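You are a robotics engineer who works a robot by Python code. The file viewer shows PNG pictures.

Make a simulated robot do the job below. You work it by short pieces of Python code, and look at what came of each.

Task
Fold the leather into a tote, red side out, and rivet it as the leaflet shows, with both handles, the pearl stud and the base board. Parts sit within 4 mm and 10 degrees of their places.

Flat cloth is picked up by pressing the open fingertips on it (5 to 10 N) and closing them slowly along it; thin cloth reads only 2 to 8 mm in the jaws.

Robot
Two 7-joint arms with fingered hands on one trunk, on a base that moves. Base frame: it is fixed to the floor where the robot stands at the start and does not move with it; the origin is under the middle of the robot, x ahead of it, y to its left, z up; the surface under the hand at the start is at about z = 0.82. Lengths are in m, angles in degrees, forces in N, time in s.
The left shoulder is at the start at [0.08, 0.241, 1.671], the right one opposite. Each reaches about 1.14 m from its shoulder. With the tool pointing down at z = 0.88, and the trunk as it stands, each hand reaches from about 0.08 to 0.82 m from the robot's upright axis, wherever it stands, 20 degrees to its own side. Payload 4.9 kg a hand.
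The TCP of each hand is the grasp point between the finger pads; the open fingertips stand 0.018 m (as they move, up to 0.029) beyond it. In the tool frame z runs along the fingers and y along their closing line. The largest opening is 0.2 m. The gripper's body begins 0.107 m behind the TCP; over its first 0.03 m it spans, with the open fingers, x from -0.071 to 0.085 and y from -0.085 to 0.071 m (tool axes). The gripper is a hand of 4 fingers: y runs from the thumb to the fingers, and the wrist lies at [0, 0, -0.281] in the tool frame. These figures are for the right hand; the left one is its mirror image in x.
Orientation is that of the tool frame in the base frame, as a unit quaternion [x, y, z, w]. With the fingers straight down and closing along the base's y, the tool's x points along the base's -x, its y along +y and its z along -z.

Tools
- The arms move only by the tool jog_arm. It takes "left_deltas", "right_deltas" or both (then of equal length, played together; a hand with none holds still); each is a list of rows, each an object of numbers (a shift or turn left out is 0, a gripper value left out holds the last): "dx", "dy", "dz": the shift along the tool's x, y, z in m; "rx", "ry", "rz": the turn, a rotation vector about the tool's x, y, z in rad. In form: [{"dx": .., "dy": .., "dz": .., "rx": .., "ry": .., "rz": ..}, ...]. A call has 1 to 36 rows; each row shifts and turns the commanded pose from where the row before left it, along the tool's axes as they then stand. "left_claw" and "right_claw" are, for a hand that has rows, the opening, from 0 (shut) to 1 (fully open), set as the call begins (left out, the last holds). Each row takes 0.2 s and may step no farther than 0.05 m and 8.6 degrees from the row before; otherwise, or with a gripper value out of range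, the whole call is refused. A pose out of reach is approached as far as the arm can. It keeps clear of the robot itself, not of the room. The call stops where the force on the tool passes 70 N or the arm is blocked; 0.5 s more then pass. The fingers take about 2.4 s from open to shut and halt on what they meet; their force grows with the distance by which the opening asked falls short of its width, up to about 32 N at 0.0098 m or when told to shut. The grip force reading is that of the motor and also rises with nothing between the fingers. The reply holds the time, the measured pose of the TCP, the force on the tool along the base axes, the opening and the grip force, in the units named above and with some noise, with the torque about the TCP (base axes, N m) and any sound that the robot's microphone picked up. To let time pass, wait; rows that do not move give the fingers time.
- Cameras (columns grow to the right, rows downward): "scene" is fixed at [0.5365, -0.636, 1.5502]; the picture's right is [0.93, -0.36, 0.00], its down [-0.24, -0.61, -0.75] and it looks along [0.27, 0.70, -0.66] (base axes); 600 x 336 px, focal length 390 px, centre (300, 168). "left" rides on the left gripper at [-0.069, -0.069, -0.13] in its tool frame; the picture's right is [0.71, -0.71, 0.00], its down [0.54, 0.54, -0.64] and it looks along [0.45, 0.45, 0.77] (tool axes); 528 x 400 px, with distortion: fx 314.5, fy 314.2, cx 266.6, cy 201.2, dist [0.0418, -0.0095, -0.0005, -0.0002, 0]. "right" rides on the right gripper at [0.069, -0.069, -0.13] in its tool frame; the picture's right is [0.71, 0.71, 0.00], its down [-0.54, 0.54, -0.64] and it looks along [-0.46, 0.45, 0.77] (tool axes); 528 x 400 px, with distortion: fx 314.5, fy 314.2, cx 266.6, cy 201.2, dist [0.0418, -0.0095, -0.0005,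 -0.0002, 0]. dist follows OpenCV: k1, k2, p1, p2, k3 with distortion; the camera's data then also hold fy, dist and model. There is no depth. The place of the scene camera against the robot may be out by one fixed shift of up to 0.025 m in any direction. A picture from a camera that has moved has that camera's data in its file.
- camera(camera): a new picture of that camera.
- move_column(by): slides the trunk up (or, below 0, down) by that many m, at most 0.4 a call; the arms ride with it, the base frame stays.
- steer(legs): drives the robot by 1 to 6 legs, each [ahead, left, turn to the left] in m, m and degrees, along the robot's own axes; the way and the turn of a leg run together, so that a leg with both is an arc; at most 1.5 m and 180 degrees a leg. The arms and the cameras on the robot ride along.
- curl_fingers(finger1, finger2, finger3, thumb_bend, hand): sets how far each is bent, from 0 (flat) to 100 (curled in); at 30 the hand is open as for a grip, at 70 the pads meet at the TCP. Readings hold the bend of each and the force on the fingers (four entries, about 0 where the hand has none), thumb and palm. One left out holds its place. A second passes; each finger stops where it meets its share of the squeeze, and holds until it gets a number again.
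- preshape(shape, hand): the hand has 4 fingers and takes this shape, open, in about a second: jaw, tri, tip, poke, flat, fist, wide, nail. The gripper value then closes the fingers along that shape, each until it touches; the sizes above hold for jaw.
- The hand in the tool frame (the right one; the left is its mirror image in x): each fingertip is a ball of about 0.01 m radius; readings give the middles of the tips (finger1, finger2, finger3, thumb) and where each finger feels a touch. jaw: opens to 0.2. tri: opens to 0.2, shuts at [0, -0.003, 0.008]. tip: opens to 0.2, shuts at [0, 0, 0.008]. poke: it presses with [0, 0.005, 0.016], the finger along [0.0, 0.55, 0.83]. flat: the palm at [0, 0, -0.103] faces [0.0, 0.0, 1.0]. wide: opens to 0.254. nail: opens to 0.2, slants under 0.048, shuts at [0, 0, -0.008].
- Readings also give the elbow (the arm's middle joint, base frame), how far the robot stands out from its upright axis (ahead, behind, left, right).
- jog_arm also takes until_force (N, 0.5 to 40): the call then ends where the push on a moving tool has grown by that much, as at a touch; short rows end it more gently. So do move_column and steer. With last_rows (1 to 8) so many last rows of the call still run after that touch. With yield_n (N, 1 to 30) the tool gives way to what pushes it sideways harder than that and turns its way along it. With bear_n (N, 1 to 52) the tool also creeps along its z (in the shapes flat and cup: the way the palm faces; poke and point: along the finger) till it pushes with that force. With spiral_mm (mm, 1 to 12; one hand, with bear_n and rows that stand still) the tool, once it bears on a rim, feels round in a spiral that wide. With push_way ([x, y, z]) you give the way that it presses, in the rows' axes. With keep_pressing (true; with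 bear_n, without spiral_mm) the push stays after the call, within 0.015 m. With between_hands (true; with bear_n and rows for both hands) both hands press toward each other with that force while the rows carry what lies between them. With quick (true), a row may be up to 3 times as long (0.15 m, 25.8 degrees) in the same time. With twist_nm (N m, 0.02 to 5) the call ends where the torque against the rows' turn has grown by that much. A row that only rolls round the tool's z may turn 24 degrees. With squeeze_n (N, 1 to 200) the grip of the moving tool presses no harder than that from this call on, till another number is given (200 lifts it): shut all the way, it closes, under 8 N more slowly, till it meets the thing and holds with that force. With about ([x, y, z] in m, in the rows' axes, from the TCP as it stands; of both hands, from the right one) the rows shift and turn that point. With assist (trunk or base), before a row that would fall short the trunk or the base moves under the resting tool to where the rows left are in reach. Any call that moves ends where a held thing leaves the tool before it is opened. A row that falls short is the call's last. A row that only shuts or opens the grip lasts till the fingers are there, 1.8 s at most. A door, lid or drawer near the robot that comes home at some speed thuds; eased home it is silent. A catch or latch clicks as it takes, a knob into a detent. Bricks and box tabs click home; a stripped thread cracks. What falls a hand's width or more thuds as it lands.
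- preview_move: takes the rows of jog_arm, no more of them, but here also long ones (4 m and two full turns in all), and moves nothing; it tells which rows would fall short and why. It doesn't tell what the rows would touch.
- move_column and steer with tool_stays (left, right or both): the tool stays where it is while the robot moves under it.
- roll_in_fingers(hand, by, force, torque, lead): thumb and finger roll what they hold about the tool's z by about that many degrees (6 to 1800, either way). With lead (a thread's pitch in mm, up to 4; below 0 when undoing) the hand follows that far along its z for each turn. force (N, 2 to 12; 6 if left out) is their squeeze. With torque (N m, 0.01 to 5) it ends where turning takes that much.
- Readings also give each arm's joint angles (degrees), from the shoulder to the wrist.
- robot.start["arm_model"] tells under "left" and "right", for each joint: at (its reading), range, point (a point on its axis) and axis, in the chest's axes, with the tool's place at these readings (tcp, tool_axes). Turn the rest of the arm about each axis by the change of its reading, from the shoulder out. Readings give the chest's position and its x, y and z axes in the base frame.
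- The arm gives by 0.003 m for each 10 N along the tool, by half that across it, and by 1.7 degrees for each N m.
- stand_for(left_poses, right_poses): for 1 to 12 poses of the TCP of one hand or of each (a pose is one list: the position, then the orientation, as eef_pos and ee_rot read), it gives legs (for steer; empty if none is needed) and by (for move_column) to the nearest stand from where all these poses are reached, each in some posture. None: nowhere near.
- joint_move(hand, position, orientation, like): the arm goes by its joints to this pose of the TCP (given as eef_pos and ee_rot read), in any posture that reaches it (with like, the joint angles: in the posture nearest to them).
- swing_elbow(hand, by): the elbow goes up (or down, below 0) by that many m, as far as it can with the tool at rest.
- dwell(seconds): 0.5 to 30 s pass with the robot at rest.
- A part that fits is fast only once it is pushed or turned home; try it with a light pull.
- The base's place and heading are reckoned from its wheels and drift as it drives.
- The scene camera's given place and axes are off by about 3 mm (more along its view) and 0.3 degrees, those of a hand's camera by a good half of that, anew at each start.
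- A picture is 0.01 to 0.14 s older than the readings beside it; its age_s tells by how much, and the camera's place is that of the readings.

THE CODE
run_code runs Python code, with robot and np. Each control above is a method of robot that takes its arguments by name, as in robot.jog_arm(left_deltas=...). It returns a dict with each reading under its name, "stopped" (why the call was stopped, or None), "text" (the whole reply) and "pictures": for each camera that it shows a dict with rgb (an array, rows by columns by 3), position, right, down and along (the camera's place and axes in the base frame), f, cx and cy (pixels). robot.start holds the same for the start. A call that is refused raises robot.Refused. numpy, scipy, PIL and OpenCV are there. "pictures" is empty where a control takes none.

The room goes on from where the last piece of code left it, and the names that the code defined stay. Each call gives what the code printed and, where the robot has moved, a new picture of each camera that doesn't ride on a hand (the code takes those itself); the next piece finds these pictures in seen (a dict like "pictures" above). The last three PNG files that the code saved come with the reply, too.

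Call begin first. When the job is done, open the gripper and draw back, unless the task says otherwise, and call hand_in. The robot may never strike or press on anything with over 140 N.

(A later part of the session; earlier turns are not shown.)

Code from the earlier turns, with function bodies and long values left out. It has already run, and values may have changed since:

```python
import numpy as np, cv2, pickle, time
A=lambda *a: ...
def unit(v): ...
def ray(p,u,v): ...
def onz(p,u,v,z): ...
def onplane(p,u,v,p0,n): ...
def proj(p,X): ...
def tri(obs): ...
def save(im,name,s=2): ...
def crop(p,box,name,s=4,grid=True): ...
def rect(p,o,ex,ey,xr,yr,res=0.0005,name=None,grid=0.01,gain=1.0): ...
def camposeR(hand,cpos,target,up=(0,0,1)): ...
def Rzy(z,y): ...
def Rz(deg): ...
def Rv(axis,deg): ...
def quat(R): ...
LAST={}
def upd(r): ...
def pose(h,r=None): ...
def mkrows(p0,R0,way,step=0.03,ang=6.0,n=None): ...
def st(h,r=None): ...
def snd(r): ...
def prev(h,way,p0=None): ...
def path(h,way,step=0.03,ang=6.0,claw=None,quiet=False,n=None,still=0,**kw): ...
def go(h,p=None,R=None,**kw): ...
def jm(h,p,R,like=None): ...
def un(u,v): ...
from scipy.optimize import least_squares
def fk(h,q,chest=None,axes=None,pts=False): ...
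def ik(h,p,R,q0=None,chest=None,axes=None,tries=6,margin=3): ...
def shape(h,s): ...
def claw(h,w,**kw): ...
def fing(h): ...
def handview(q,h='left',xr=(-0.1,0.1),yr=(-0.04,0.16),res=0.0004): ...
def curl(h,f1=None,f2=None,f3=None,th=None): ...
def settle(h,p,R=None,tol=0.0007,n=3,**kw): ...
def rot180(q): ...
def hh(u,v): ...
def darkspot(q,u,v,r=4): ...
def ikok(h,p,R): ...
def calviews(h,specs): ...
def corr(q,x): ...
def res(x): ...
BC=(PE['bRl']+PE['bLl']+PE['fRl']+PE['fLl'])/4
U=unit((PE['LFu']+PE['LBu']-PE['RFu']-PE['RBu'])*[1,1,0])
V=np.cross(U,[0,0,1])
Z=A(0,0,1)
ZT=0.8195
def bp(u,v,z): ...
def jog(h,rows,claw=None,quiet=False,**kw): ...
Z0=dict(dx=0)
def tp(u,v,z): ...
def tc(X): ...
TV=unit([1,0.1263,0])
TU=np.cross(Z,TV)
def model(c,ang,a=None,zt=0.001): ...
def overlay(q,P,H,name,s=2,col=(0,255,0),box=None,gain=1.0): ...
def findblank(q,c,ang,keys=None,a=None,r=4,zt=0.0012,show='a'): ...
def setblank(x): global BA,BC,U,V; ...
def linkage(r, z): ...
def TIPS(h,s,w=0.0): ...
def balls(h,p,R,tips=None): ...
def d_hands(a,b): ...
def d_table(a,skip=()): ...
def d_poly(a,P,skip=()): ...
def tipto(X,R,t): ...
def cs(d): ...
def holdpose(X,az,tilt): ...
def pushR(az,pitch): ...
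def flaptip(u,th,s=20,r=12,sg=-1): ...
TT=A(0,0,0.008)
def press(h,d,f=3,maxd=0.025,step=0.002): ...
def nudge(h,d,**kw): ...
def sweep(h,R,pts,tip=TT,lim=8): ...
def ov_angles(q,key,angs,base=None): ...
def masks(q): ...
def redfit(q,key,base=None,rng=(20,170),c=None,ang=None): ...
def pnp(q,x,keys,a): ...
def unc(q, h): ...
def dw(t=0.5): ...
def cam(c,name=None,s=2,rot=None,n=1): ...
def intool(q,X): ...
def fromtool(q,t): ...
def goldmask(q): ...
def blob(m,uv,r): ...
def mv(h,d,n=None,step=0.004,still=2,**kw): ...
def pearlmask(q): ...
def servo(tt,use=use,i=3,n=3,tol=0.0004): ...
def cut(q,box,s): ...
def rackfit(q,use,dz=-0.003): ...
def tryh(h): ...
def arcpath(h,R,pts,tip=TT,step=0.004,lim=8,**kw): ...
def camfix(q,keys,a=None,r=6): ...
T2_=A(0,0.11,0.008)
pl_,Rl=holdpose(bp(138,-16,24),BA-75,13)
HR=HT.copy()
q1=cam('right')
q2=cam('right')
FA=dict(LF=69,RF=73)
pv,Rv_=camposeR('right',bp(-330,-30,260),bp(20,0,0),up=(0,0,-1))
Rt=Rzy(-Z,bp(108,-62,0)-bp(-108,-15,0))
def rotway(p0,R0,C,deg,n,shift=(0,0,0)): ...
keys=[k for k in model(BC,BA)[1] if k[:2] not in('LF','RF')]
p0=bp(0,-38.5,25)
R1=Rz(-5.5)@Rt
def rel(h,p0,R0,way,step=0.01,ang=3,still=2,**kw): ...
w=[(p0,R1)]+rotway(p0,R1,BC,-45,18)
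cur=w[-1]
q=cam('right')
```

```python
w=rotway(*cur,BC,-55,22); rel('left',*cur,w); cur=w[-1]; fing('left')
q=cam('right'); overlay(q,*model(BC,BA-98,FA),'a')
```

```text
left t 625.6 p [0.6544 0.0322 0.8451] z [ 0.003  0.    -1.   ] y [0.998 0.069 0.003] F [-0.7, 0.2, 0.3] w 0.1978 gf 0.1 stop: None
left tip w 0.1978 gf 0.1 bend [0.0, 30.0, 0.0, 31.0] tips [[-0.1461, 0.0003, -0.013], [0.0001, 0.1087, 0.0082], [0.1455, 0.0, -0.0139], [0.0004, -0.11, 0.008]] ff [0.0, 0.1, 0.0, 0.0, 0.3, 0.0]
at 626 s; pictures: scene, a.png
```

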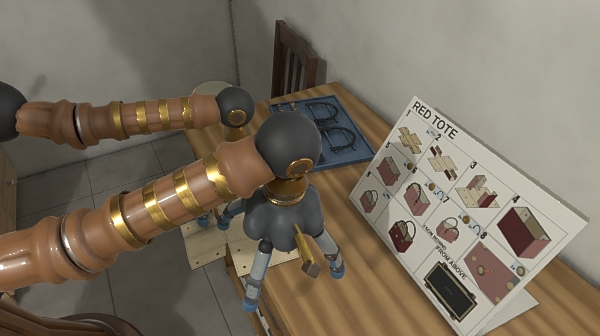

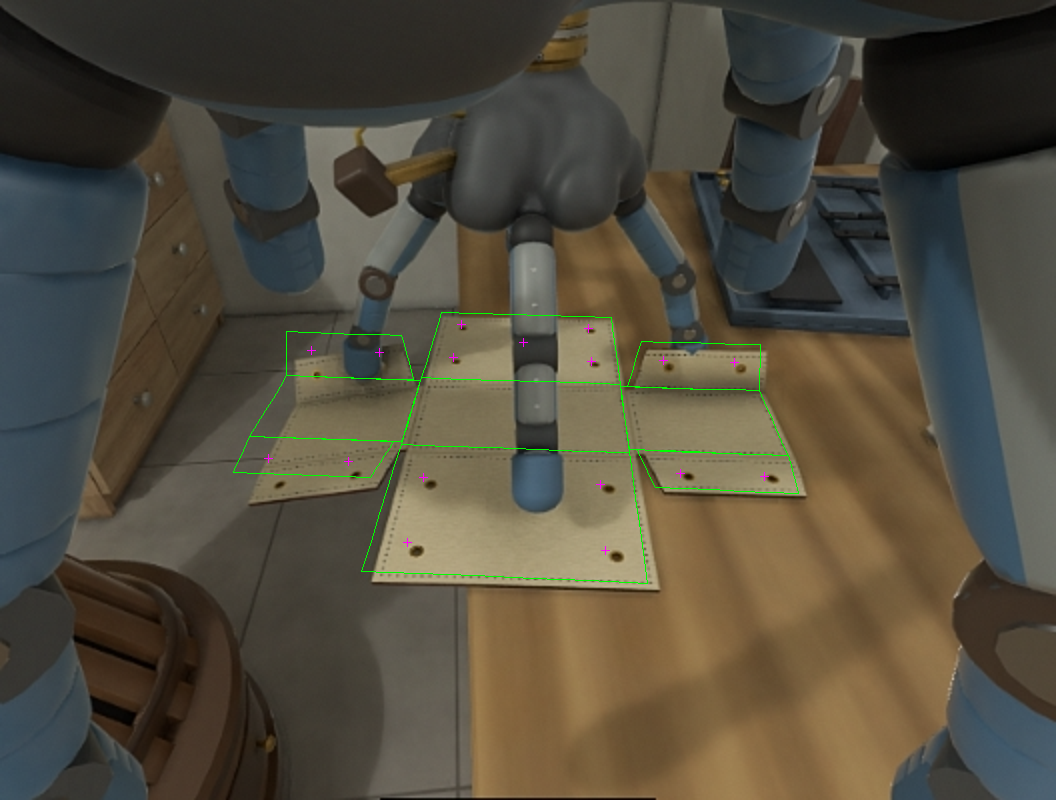

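```python
w=rotway(*cur,BC,-45,22); rel('left',*cur,w); cur=w[-1]; fing('left')
q=cam('right'); overlay(q,*model(BC,BA-143,FA),'a')
```

```text
left t 630.6 p [0.6811 0.0194 0.8455] z [ 0.     0.004 -1.   ] y [ 0.751 -0.66  -0.003] F [-0.3, 0.7, 0.4] w 0.1971 gf 0.1 stop: None
left tip w 0.1971 gf 0.1 bend [0.0, 30.0, 0.0, 31.0] tips [[-0.1461, 0.0003, -0.013], [0.0001, 0.1087, 0.0082], [0.1455, 0.0, -0.0139], [0.0004, -0.11, 0.008]] ff [0.0, 0.2, 0.1, 0.0, 0.2, 0.0]
at 631 s; pictures: scene, a.png
```

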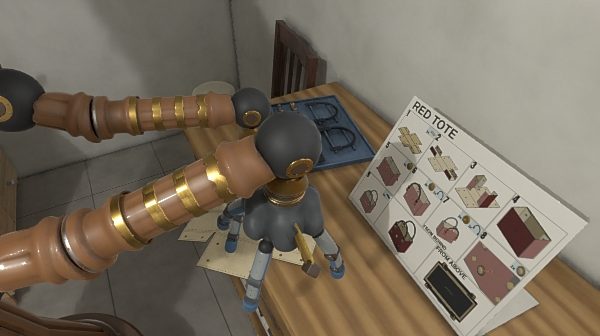

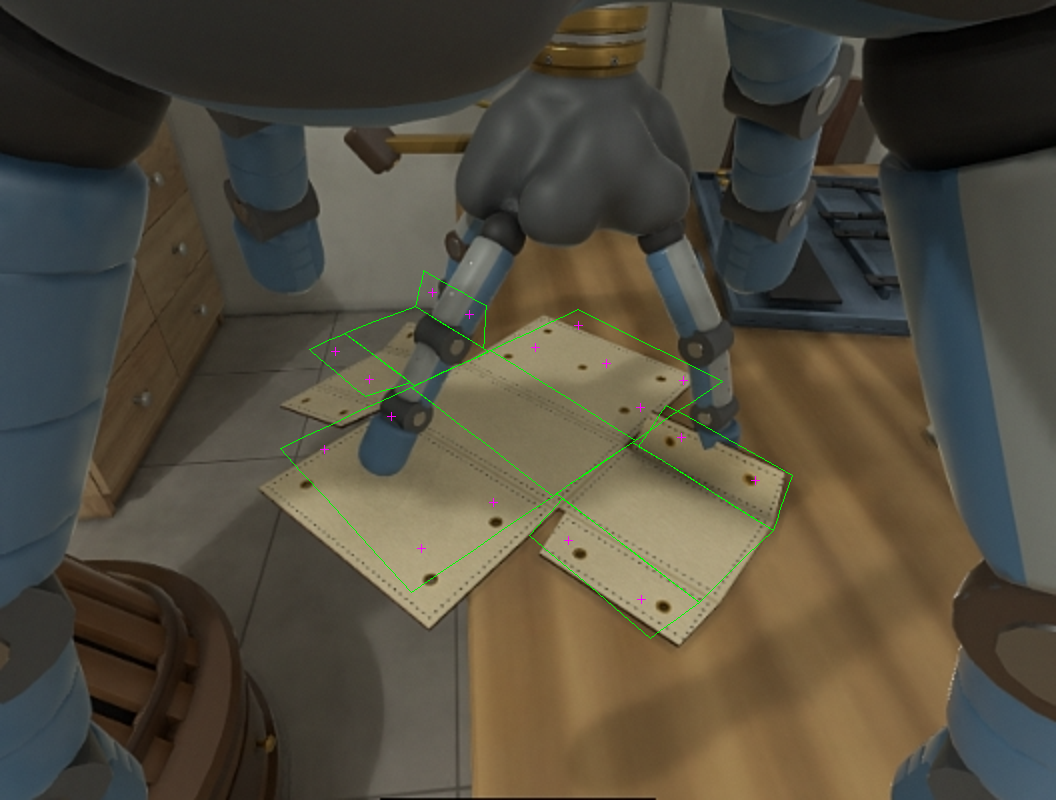

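```python
def fitpts(q,obs,x0,a=None):
    s=least_squares(lambda x:np.concatenate([proj(q,model(x[:2],x[2],a,0.0012)[1][k])-hh(*d) for k,d in obs.items()]),x0,x_scale=[.001,.001,.5]); print(s.x,np.round(s.fun,1),tc([s.x[0],s.x[1],ZT])); return s.x
x=fitpts(q,{'LBu':(663,606),'LBl':(579,553),'bLl':(496,522),'bLu':(430,579),'bRu':(306,485),'fLl':(624,410),'fLu':(660,379),'fC':(582,367)},A(BC[0],BC[1],BA-135))
overlay(q,*model(x[:2],x[2],{**FA,'R':-13}),'a'); overlay(cam('left'),*model(x[:2],x[2],{**FA,'R':-13}),'b')
```

```text
[   0.6427   -0.0211 -127.979 ] [ 0.4  0.3  0.4  0.3 -0.4 -0.1 -0.2  0.1 -0.5 -0.5 -0.  -0.2  0.3 -0.6 -0.1 -0.3] [-25.   29.6   0. ]
at 631 s; pictures: a.png, b.png
```

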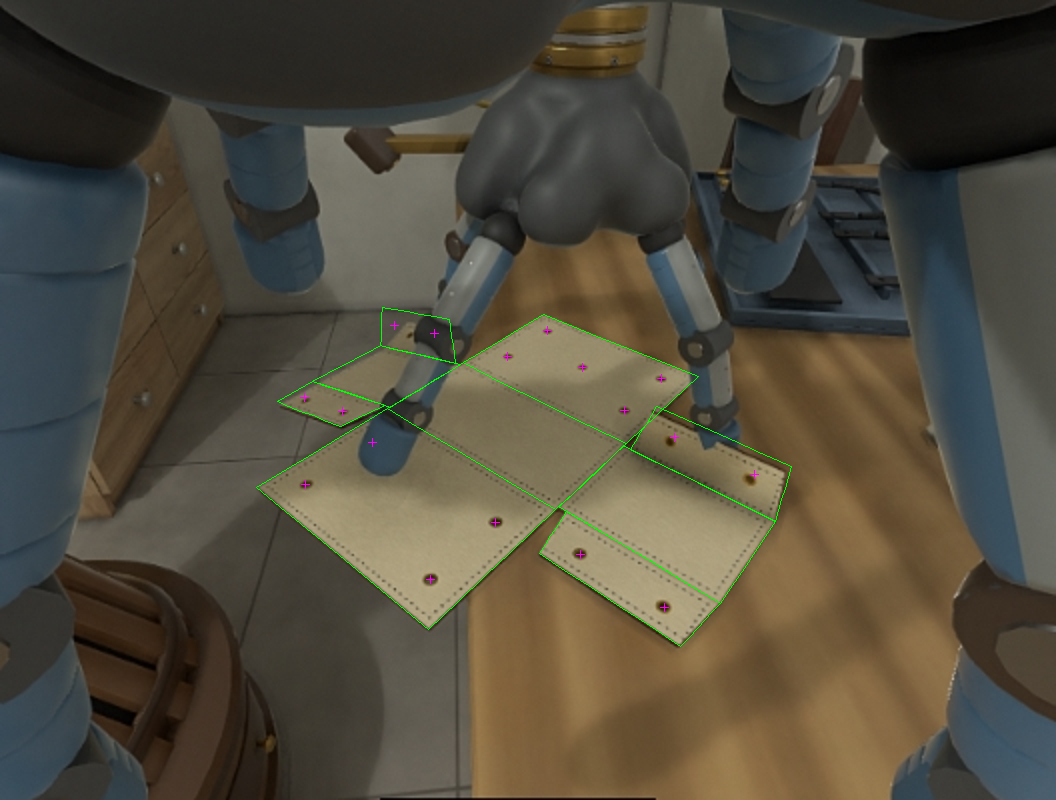

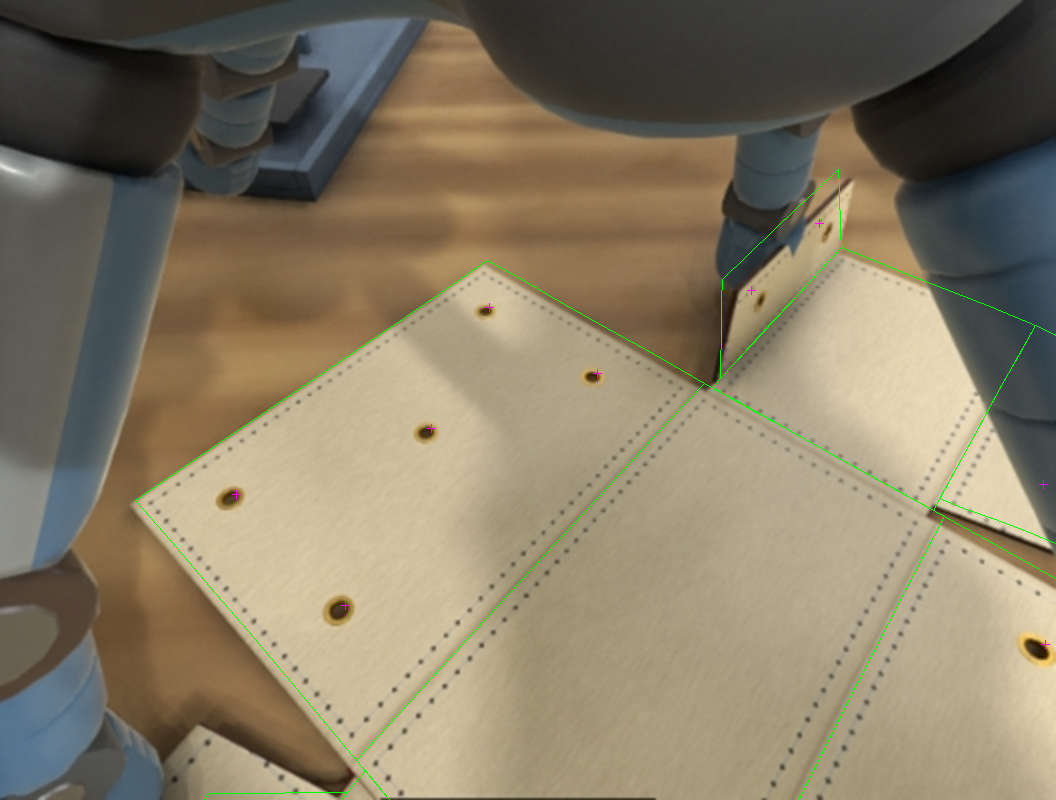

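```python
setblank(x)
mv('left',Z*0.07,step=0.007)
pv,Rv_=camposeR('left',bp(0,0,0)+TU*0.25+Z*0.29,bp(0,0,0)-TU*0.03,up=(0,0,-1)); print(prev('left',[(pv,Rv_)]))
go('left',pv,Rv_,ang=8); shape('left','jaw')
q=cam('left'); keys=['LBu','LBl','bLl','bLu','bRu','bRl','fLl','fLu','fC','fRl','fRu']; x=findblank(q,BC,BA,keys=keys,a={**FA,'R':-13}); setblank(x)
```

```text
left t 633.2 p [0.6803 0.0189 0.9153] z [ 0.     0.004 -1.   ] y [ 0.751 -0.66  -0.003] F [0.5, 0.6, 0.3] w 0.1971 gf 0.0 stop: None
every row is in reach
left fingertips at the last pose, as now bent (base frame): [[0.509, 0.212, 0.99], [0.558, 0.035, 0.982], [0.74, 0.034, 1.006], [0.692, 0.208, 0.971]]
left t 636.0 p [0.6255 0.1218 0.9849] z [ 0.009 -0.071 -0.997] y [-0.615 -0.787  0.05 ] F [0.4, -0.4, 0.8] w 0.1971 gf 0.2 stop: None
blank [   0.642    -0.0208 -127.8753] 11 res 0.3 0.07 table coords [-24.6  29.    0. ]
at 637 s; pictures: scene, a.png
```

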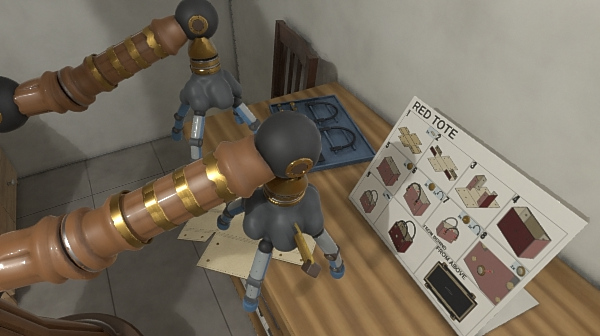

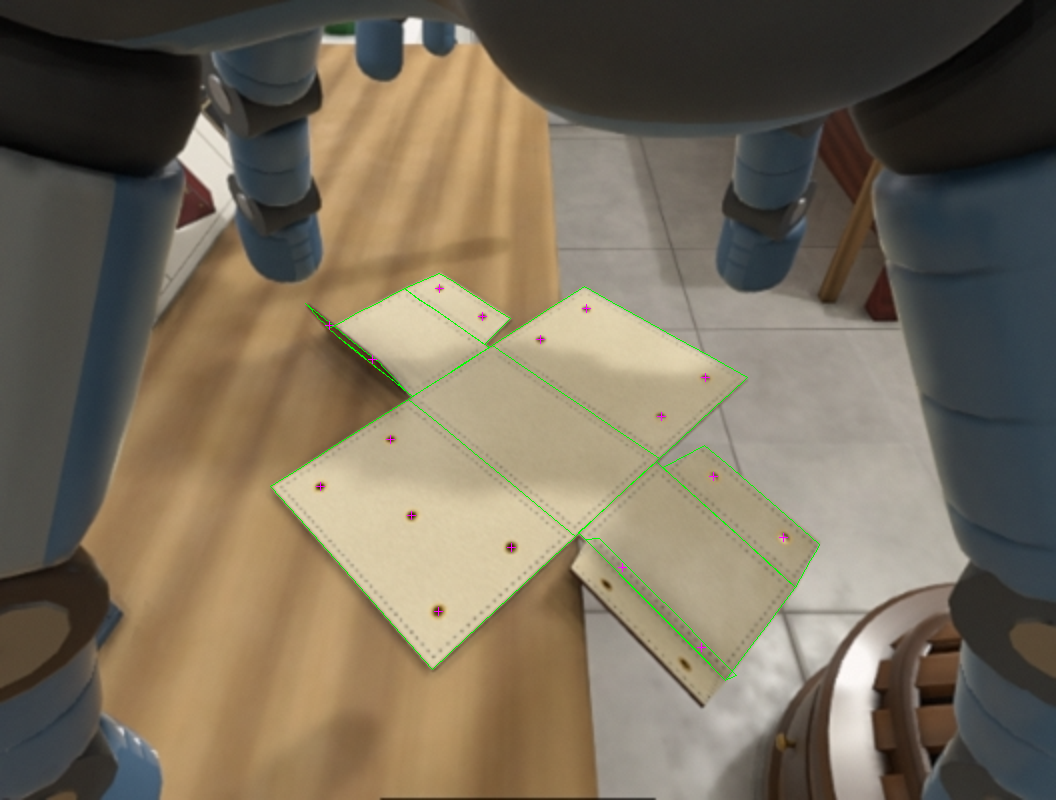

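```python
FA=dict(LF=69,RF=48)
shape('right','tip'); claw('right',0.2)
Rq=Rzy(-Z,-V)
pq=bp(108,-36,28)
print(d_hands(balls('right',pq,Rq),balls('left',*pose('left'))),d_poly(balls('right',pq,Rq),model(BC,BA,FA)[0]))
path('right',[(pq+Z*0.06,Rq)],ang=8); go('right',pq,Rq,step=0.01,until_force=3)
jog('right',[Z0]*5,claw=0,squeeze_n=10); fing('right')
q=cam('left'); overlay(q,*model(BC,BA,{**FA,'R':-13}),'a'); cam('right','b')
```

```text
(33, 'palm', 'f3.tip') (7, 'th.tip', 'L')
right t 644.0 p [ 0.7476 -0.0612  0.9079] z [-0.006  0.002 -1.   ] y [ 0.61   0.793 -0.002] F [0.0, 0.1, -0.1] w 0.0411 gf 0.0 stop: None
right t 646.7 p [ 0.7501 -0.0589  0.8482] z [-0.001 -0.002 -1.   ] y [ 0.615  0.789 -0.002] F [-0.4, 0.0, 0.2] w 0.0411 gf 0.0 stop: None
right t 649.6 p [ 0.7497 -0.0589  0.8484] z [-0.001 -0.002 -1.   ] y [ 0.615  0.789 -0.002] F [-0.3, -0.4, 0.3] w 0.0 gf 9.9 stop: None
right tip w 0.0 gf 9.9 bend [19.0, 70.0, 21.0, 70.0] tips [[0.1241, -0.0003, 0.0041], [0.0007, 0.0105, 0.0079], [-0.1231, -0.0004, 0.0026], [0.001, -0.0059, 0.007]] ff [0.1, 8.5, 0.1, 0.0, 8.8, 0.1]
at 650 s; pictures: scene, a.png, b.png
```

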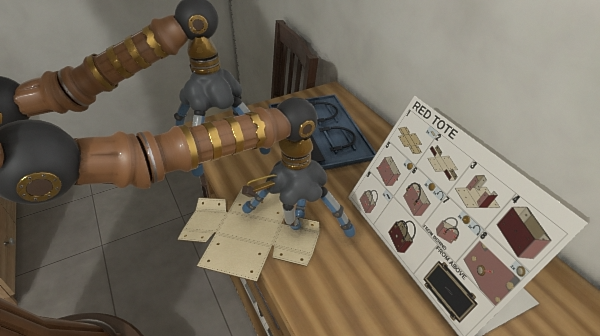

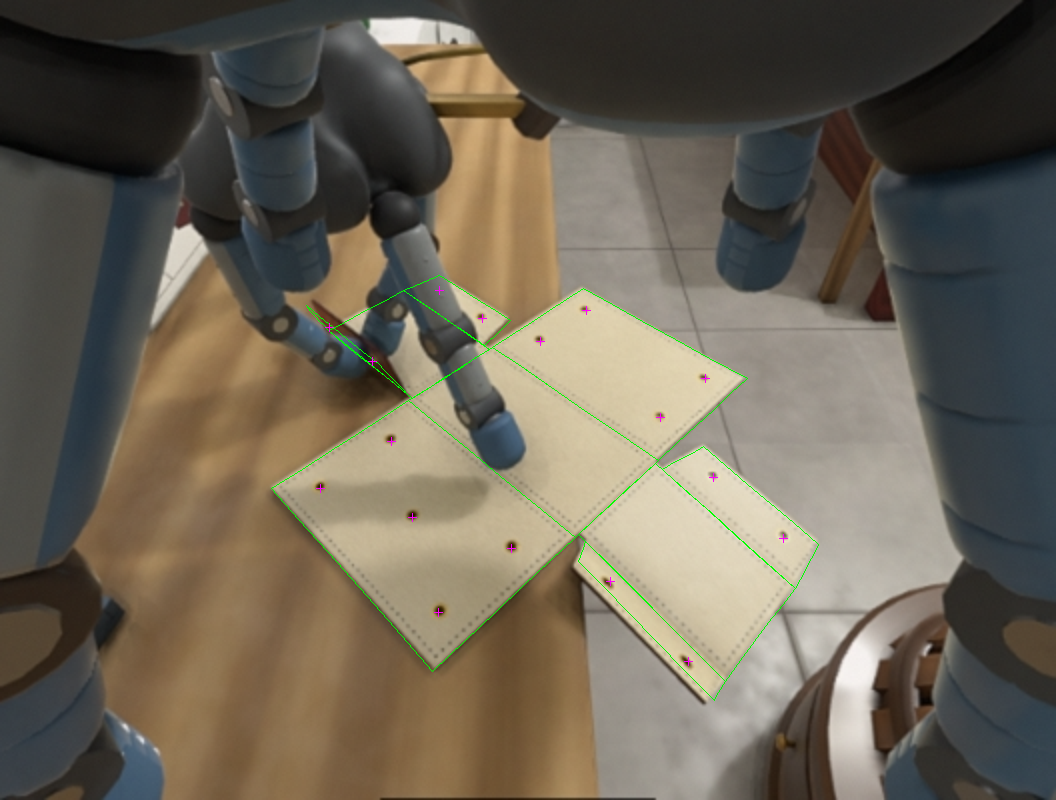

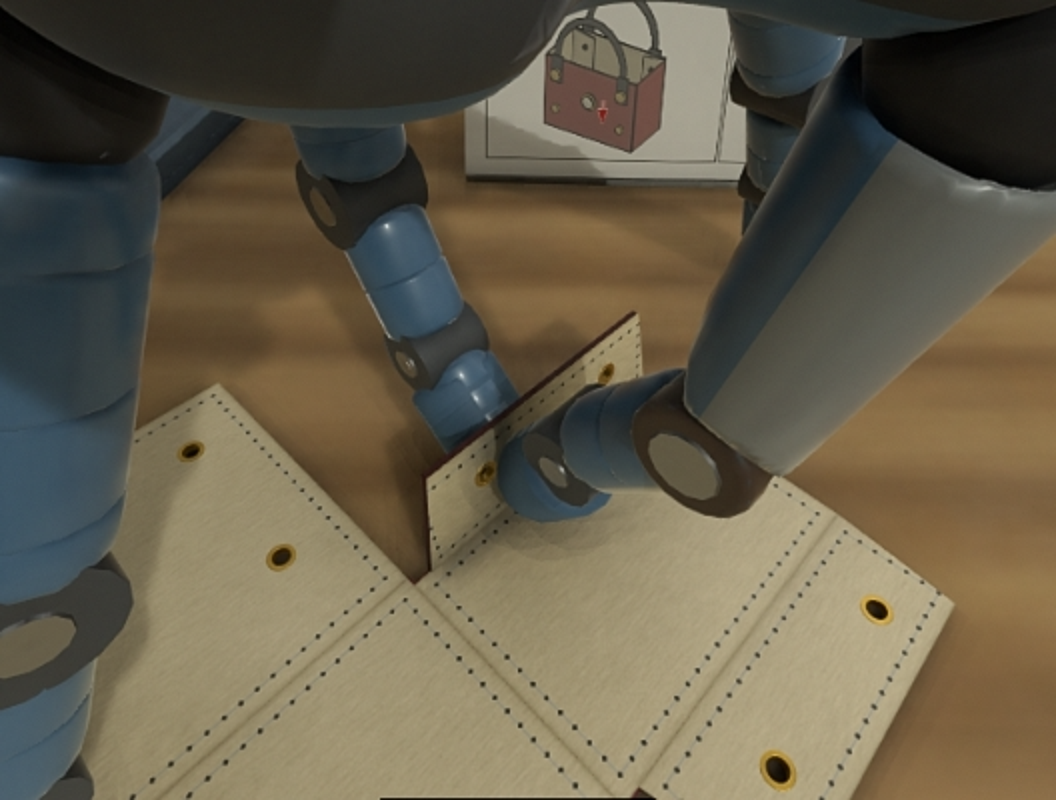

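```python
p0,R0_=pq.copy(),Rq
p1=p0+U*0.045; C=BC+U*0.045
w=[(p1,R0_)]+rotway(p1,R0_,C,-25,12)
rel('right',p0,R0_,w,step=0.005); cur=w[-1]; fing('right')
q=cam('left'); overlay(q,*model(C,BA-25,{**FA,'LF':85}),'a')
```

```text
right t 654.3 p [ 0.7602 -0.1274  0.8486] z [ 0.001  0.002 -1.   ] y [0.89  0.457 0.002] F [-0.2, -0.9, -0.1] w 0.0001 gf 10.4 stop: None
right tip w 0.0001 gf 10.4 bend [19.0, 70.0, 25.0, 70.0] tips [[0.1228, -0.0008, 0.0036], [0.0012, 0.0108, 0.0067], [-0.1168, -0.0007, 0.005], [0.001, -0.0059, 0.007]] ff [0.0, 9.0, 0.0, 0.0, 8.8, 0.0]
at 654 s; pictures: scene, a.png
```

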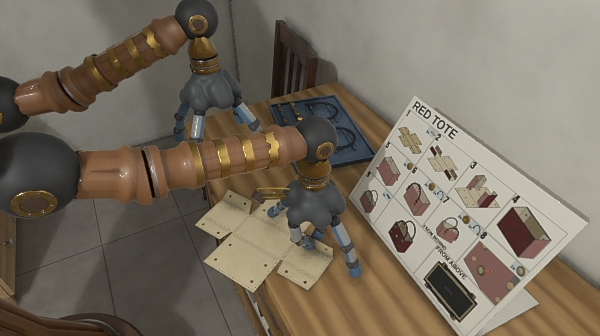

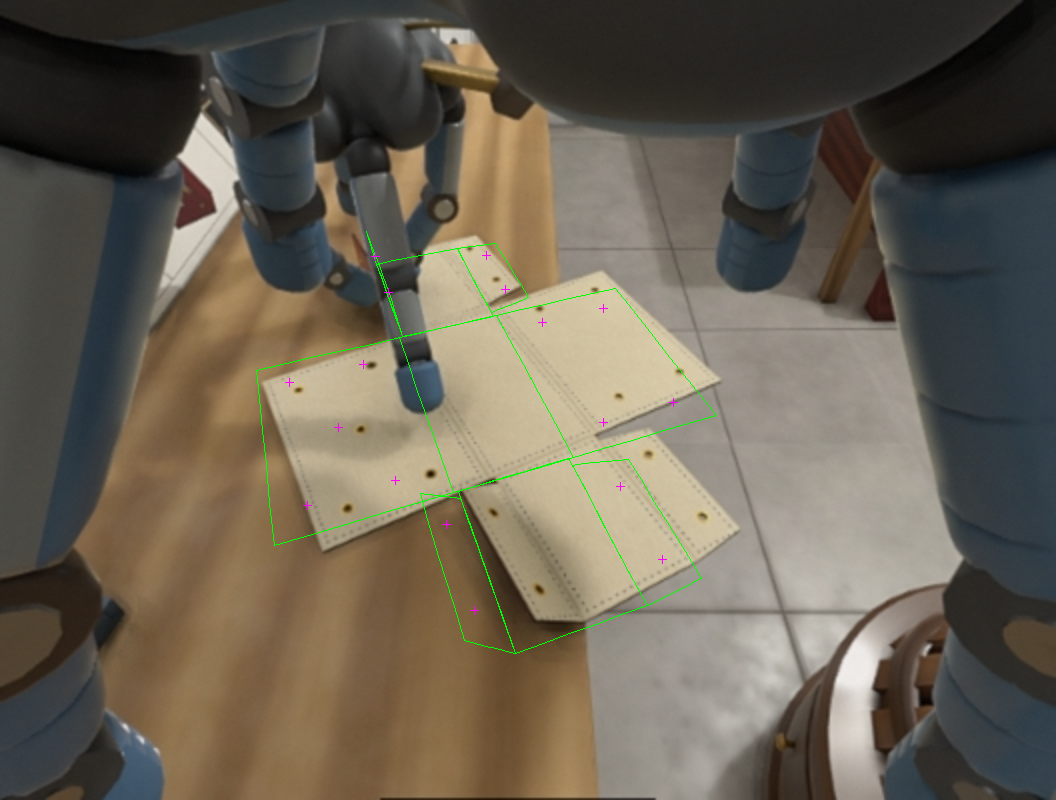

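```python
x=fitpts(q,{'RBu':(702,516),'RBl':(648,454),'bRl':(618,396),'bRu':(679,371),'fRl':(430,474),'fRu':(347,508),'fC':(360,429),'fLu':(298,390)},A(C[0],C[1],BA-20)); setblank(x)
keys=['RBu','RBl','bRl','bRu','fRl','fRu','fC','fLu','bLu']
def pinchpt(): 
    d=cur[0]-BC; return d@U,d@V
for it in range(4):
    u_,v_=pinchpt(); err=-172.8-BA
    if it==0: da=max(err,-16)
    else: da=err
    tv=tc(BC)[1]; 
    if abs(err)<1 and abs(tv-40)<2: break
    Cn=BC+TV*((40-tv)/1000 if it>0 else 0)-TU*0.008
    pn=Cn+Rz(da)@(cur[0]-BC); Rn_=Rz(da)@cur[1]
    rel('right',*cur,[(pn,Rn_)],step=0.004,ang=2); cur=(pn,Rn_)
    q=cam('left'); 
    try: x=findblank(q,Cn,BA+da*0.9,keys=keys,a=FA); setblank(x)
    except Exception as e: print('fit failed',e); overlay(q,*model(Cn,BA+da,FA),'a'); break
```

```text
[   0.6703   -0.0592 -144.5195] [-0.2  0.  -0.3  0.  -0.1  0.1 -0.2  0.1  0.1 -0.2  0.2  0.   0.2  0.2  0.3  0.1] [-66.3  52.3   0. ]
right t 656.9 p [ 0.7369 -0.1558  0.8488] z [ 0.  0. -1.] y [0.982 0.19  0.   ] F [-0.3, 0.0, 0.4] w 0.0002 gf 9.4 stop: None
blank [   0.6676   -0.0702 -158.1501] 9 res 0.6 0.2 table coords [-76.9  48.1   0. ]
right t 659.4 p [ 0.7084 -0.18    0.8472] z [ 0.003 -0.    -1.   ] y [ 0.998 -0.059  0.003] F [0.1, 0.4, 0.0] w 0.0005 gf 10.0 stop: None
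blank [   0.6602   -0.0795 -171.6107] 9 res 1.5 0.17 table coords [-85.1  39.7   0. ]
right t 660.5 p [ 0.7066 -0.1883  0.8481] z [ 0.  0. -1.] y [ 0.997 -0.078  0.   ] F [-0.3, 0.8, 0.0] w 0.0009 gf 10.3 stop: None
blank [   0.6637   -0.0861 -174.7773] 9 res 1.7 0.21 table coords [-92.1  42.2   0. ]
right t 661.4 p [ 0.7068 -0.1958  0.8487] z [ 0.001 -0.004 -1.   ] y [ 0.999 -0.054  0.002] F [0.7, -1.1, 0.1] w 0.0009 gf 9.8 stop: None
code21:7: RuntimeWarning: invalid value encountered in scalar divide
  u,v=(w*xx).sum()/w.sum(),(w*yy).sum()/w.sum()
fit failed cannot convert float NaN to integer
at 661 s; pictures: scene, a.png
```

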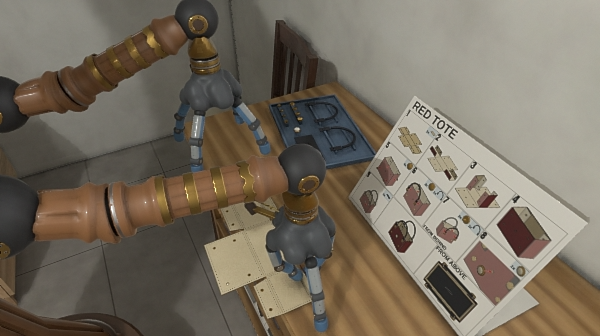

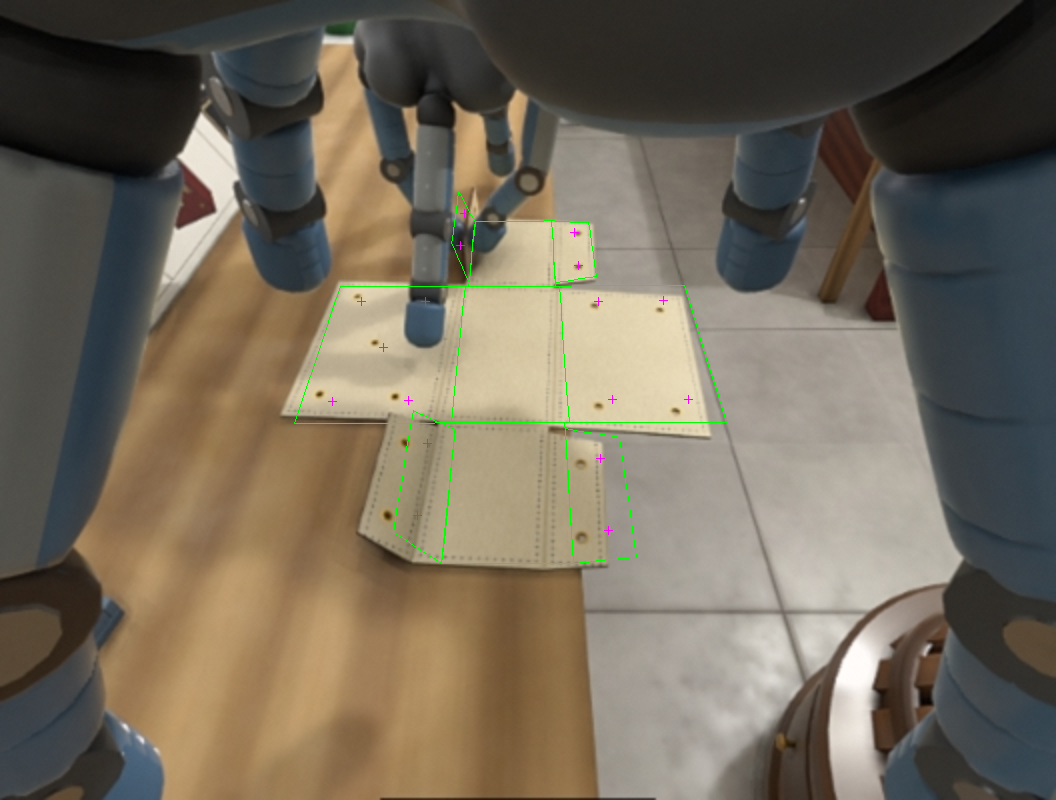

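```python
def darkspot(q,u,v,r=4):
    g=cv2.cvtColor(q['rgb'],cv2.COLOR_RGB2GRAY).astype(float)
    for it in range(3):
        yy,xx=np.mgrid[int(round(v))-r:int(round(v))+r+1,int(round(u))-r:int(round(u))+r+1]; yy=np.clip(yy,0,g.shape[0]-1); xx=np.clip(xx,0,g.shape[1]-1)
        w=g[yy,xx]; thr=(w.min()+np.median(w))/2+0.15*(np.median(w)-w.min()); w=np.clip(thr-w,0,None)*((xx-u)**2+(yy-v)**2<=r*r)
        if w.sum()<=0: break
        u,v=(w*xx).sum()/w.sum(),(w*yy).sum()/w.sum()
    return u,v
x=fitpts(q,{'RBu':(581,538),'RBl':(580,463),'bRl':(598,406),'bRu':(676,411),'fRl':(395,397),'fRu':(320,394),'fC':(375,343),'fLu':(358,297)},A(BC[0],BC[1],BA)); setblank(x)
for da in [7,3]:
    Rn_=Rz(da)@cur[1]; rel('right',*cur,[(cur[0],Rn_)],ang=2); cur=(cur[0],Rn_)
    q=cam('left'); x=findblank(q,BC,BA+1,keys=['bRl','bRu','fRl','fRu','fC','fLu','bLu','bLl'],a=FA); setblank(x)
    if BA>-173.5: break
```

```text
[   0.6679   -0.0918 -176.3265] [-0.4 -0.1 -0.1  0.7  0.1 -0.1  0.1 -1.   0.1  0.2 -0.   0.2  0.2  0.1  0.3  0.1] [-98.3  45.7   0. ]
right t 662.7 p [ 0.708  -0.1961  0.8473] z [-0.001 -0.001 -1.   ] y [ 0.997  0.072 -0.001] F [-0.9, -0.6, -0.4] w 0.0001 gf 9.9 stop: None
blank [   0.6679   -0.0921 -176.5244] 8 res 0.6 0.18 table coords [-98.6  45.7   0. ]
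right t 663.6 p [ 0.7067 -0.1947  0.8471] z [ 0.004 -0.004 -1.   ] y [0.993 0.121 0.004] F [0.2, 0.5, 0.0] w 0.0001 gf 9.7 stop: None
blank [   0.6677   -0.0915 -176.3333] 8 res 0.7 0.16 table coords [-98.   45.6   0. ]
at 664 s; pictures: scene, a.png
```

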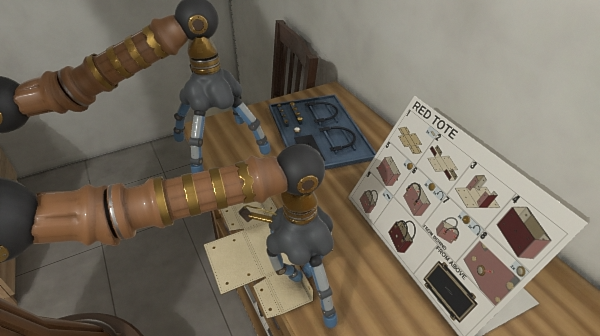

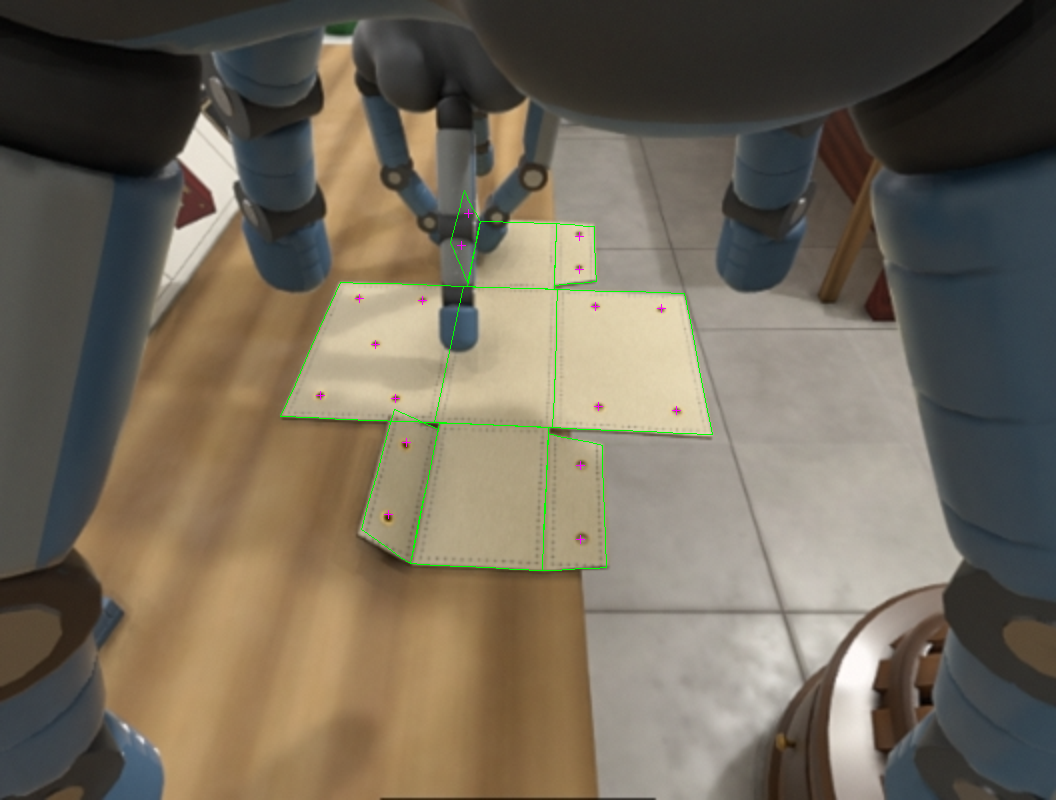

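```python
Rn_=Rz(-3)@cur[1]; rel('right',*cur,[(cur[0],Rn_)],ang=2); cur=(cur[0],Rn_)
claw('left',0.2); curl('left',15,30,62,62); dw(2)
pl_,Rl=holdpose(bp(-125,-80,17),-90-5,13)
print(d_hands(balls('left',pl_,Rl),balls('right',*pose('right'))),d_table(balls('left',pl_,Rl),['f2']),[np.round(t,3) for t in pl_+np.array(LAST['left_fingertips'])@Rl.T])
go('left',pl_+Z*0.05,Rl,ang=8); go('left',pl_,Rl,step=0.01,until_force=3)
arcpath('left',Rl,[bp(-125,-48,17)],tip=T2_)
q=cam('left'); overlay(q,*model(BC,BA,FA),'a')
```

```text
right t 664.5 p [ 0.7068 -0.195   0.848 ] z [ 0.003 -0.006 -1.   ] y [0.997 0.073 0.003] F [-0.1, -0.4, -0.6] w 0.0001 gf 10.5 stop: None
(120, 'f2.0', 'f1.1') (23, 'f1.tip') [array([0.695, 0.151, 0.854]), array([0.744, 0.095, 0.841]), array([0.779, 0.143, 0.861]), array([0.751, 0.173, 0.868])]
left t 672.8 p [0.7509 0.144  0.9182] z [ 0.019  0.22  -0.975] y [-0.084 -0.972 -0.221] F [0.3, -0.1, 0.9] w 0.0572 gf 0.0 stop: None
left t 675.3 p [0.7468 0.1419 0.8687] z [ 0.02   0.232 -0.973] y [-0.086 -0.969 -0.233] F [-0.7, 0.6, -0.5] w 0.0764 gf 0.1 stop: None
left tip [-126.4  -47.2   17.8] F [0.8, 0.4, 0.1] ff [0.0, 0.4, 0.0, 0.0, 0.0] None
at 679 s; pictures: scene, a.png
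```

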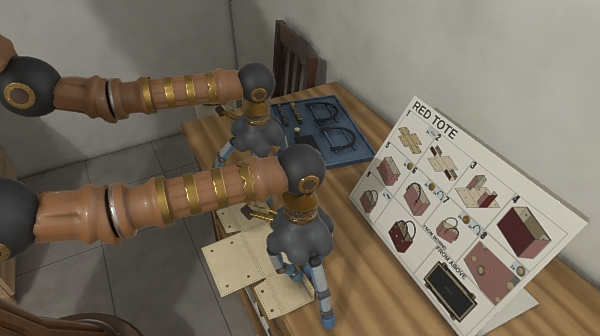

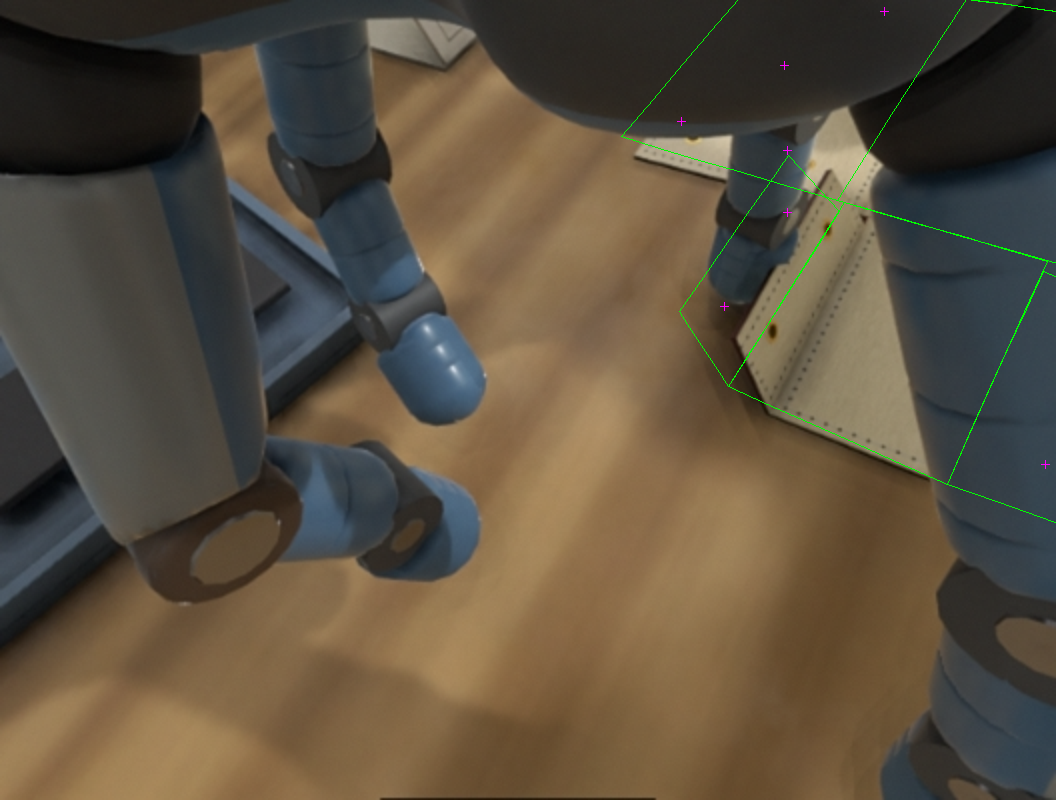

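```python
arcpath('left',Rl,[bp(-125,-70,20)],tip=T2_)
jog('right',[Z0]*4,claw=0.2,quiet=True); mv('right',Z*0.07,step=0.01,quiet=True)
_model=model; FLIP=True
def model(c,ang,a=None,zt=0.001):
    P,H=_model(c,ang,a,zt)
    if FLIP: del H['fC']; H['bC']=(H['bLl']+H['bRl']+H['bLu']+H['bRu'])/4
    return P,H
setblank(A(BC[0]-0.006,BC[1],7.0)); FA=dict(LB=48,RB=69)
pv,Rv_=camposeR('right',bp(-200,-10,290),bp(10,0,0),up=(0,0,-1)); print(d_hands(balls('right',pv,Rv_,TIPS('right','jaw',0.2)),balls('left',*pose('left'))))
go('right',pv,Rv_,ang=8); shape('right','jaw')
keys=['bRl','bRu','bLl','bLu','bC','fRl','fRu','fLl','fLu']
q=cam('right'); x=findblank(q,BC,BA,keys=keys,a=FA); setblank(x)
```

```text
left tip [-125.1  -71.7   19.9] F [-0.2, 0.3, 0.5] ff [0.0, 0.1, 0.0, 0.0, 0.0] None
(146, 'f3.tip', 'f2.0')
right t 688.8 p [ 0.6682 -0.2041  0.9738] z [ 0.006 -0.065 -0.998] y [-0.76   0.649 -0.047] F [0.8, 0.0, -0.9] w 0.0412 gf 0.0 stop: None
blank [ 0.6643 -0.0924  6.6918] 9 res 1.2 0.28 table coords [-98.4  42.1   0. ]
at 690 s; pictures: scene, a.png
```

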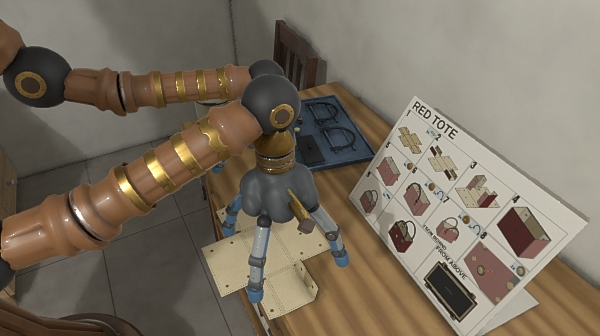

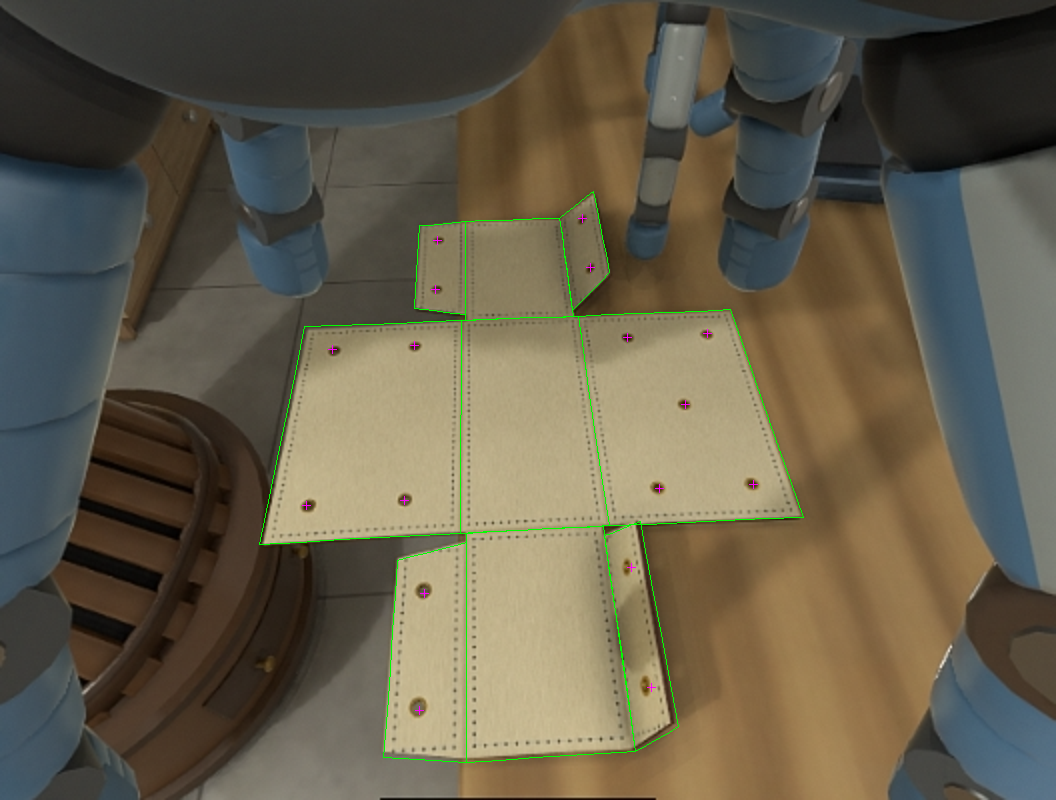

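```python
claw('right',0.2); curl('right',12,30,62,62); dw(2.5)
ph,Rh=holdpose(bp(97,2,12),BA+100,9)
pl_,Rl=holdpose(bp(138,70,20),BA-100,9)
for v in (70,35):
    print(d_hands(balls('left',holdpose(bp(138,v,22),BA-100,9)[0],Rl),balls('right',ph,Rh,HR)))
print(d_poly(balls('right',ph,Rh,HR),model(BC,BA,FA)[0],['f2']))
go('left',pl_+Z*0.004,Rl,step=0.01,until_force=3)
path('right',[(ph+[0,0,0.07],Rh),(ph+[0,0,0.012],Rh)],ang=8); fing('right')
press('right',-Z,3); mv('right',-Z*0.0025); fing('right')
arcpath('left',Rl,[bp(138,52,20),bp(138,35,24.5)],tip=T2_); q1=cam('right')
arcpath('left',Rl,[bp(138,50,24),bp(138,72,26)],tip=T2_); q2=cam('right')
save(np.hstack([overlay(q,ov_angles(q,'LB',[60,75,90,120]),{},None,s=3.5,box=(100,40,280,220),gain=1.2) for q in (q1,q2)]),'a',1)
```

```text
(54, 'f2.2', 'f2.1')
(27, 'f2.2', 'f2.1')
(16, 'f3.tip', 'B')
left t 698.7 p [0.7231 0.1601 0.8697] z [ 0.009  0.161 -0.987] y [-0.057 -0.985 -0.162] F [-0.4, 0.2, 0.3] w 0.1209 gf 0.0 stop: None
right t 700.6 p [ 0.685  -0.0968  0.8686] z [ 0.043 -0.153 -0.987] y [-0.286  0.945 -0.159] F [0.4, 0.8, 0.2] w 0.1253 gf 0.0 stop: None
right fingers w 0.1253 gf 0.0 bend [12.0, 30.0, 62.0, 62.0] tips [[0.1359, 0.0001, -0.0067], [-0.0003, 0.109, 0.0081], [-0.0302, -0.0002, 0.0083], [0.0, -0.0298, 0.0083]] ff [0.0, 0.1, 0.0, 0.0, 0.0, 0.1]
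right t 702.8 p [ 0.6862 -0.098   0.8563] z [ 0.044 -0.145 -0.989] y [-0.288  0.946 -0.151] F [0.6, 0.8, 0.9] w 0.1253 gf 0.8 stop: stopped in row 8 (right hand): the force on the tool changed by as much as was asked; the commanded pose now lies on the row's line, as far along as the tool got
right t 703.5 p [ 0.6852 -0.0979  0.8559] z [ 0.043 -0.141 -0.989] y [-0.288  0.946 -0.147] F [1.3, -0.6, 4.2] w 0.1253 gf 2.3 stop: None
right fingers w 0.1253 gf 2.3 bend [12.0, 30.0, 62.0, 62.0] tips [[0.1359, 0.0001, -0.0067], [-0.0012, 0.1095, 0.0081], [-0.0302, -0.0002, 0.0083], [0.0, -0.0298, 0.0083]] ff [0.0, 3.7, 0.0, 0.0, 0.1, 0.0]
left tip [138.4  36.1  24.5] F [1.6, 1.0, 0.8] ff [0.0, 0.9, 0.0, 0.0, 0.1] None
left tip [138.3  72.5  26.7] F [0.2, 0.0, 0.4] ff [0.0, 0.0, 0.0, 0.0, 0.0] None
at 710 s; pictures: scene, a.png
```

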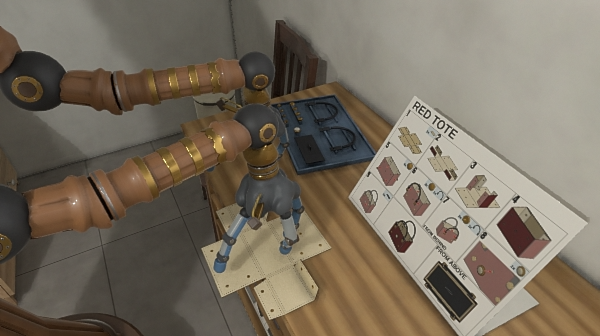

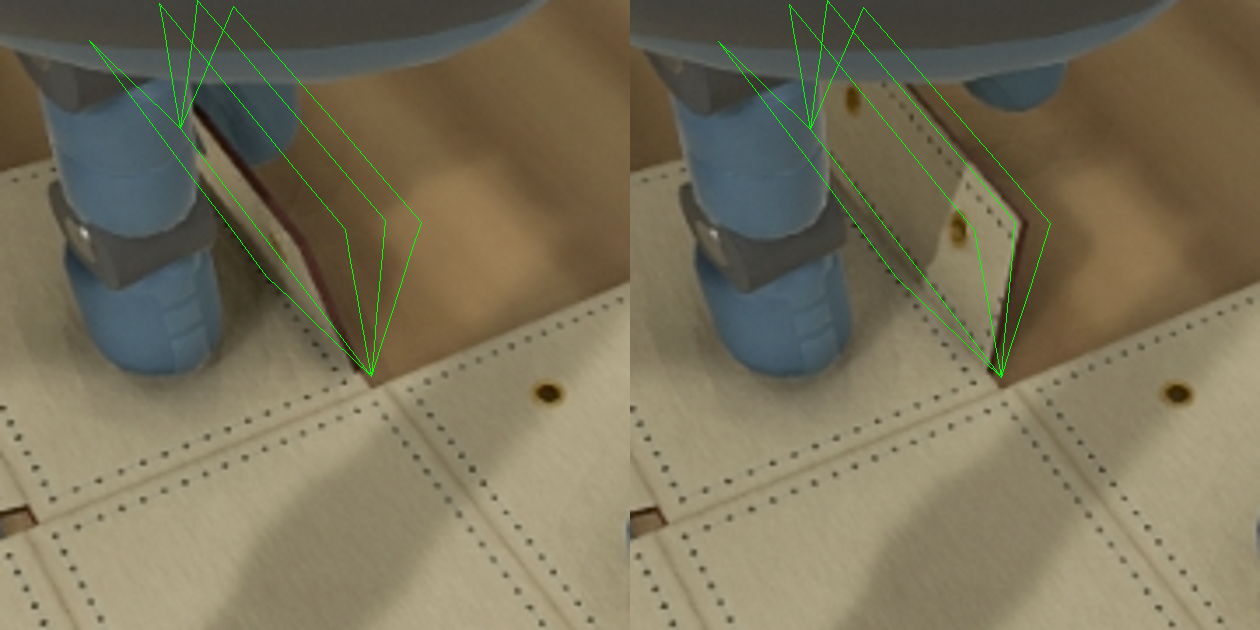

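```python
FA['LB']=73
mv('left',Z*0.08+U*0.04,step=0.02,quiet=True); shape('left','poke')
Rp=pushR(BA-12,45)@Rz(-30); bh=balls('right',*pose('right'))
print([d_hands(balls('left',tipto(flaptip(137,th),Rp,TT),Rp,TIPS('left','poke')),bh) for th in [-10,45,90,116]])
print(prev('left',[(A(0.58,0.24,0.98),pose('left')[1]),(tipto(bp(200,-130,90),Rp,TT),Rp),(tipto(bp(137,-100,10),Rp,TT),Rp)])); print(LAST['left_joint angles'])
```

```text
[(45, 'f1.1', 'f2.2'), (47, 'th.tip', 'f2.tip'), (38, 'th.tip', 'f2.2'), (30, 'f1.1', 'f2.1')]
every row is in reach
left fingertips at the last pose, as now bent (base frame): [[0.528, 0.006, 0.872], [0.54, 0.049, 0.879], [0.511, 0.064, 0.847], [0.551, 0.033, 0.83]]
[-25.6, 26.8, 27.0, 78.2, -20.9, -101.2, -96.8]
at 713 s; pictures: scene
```

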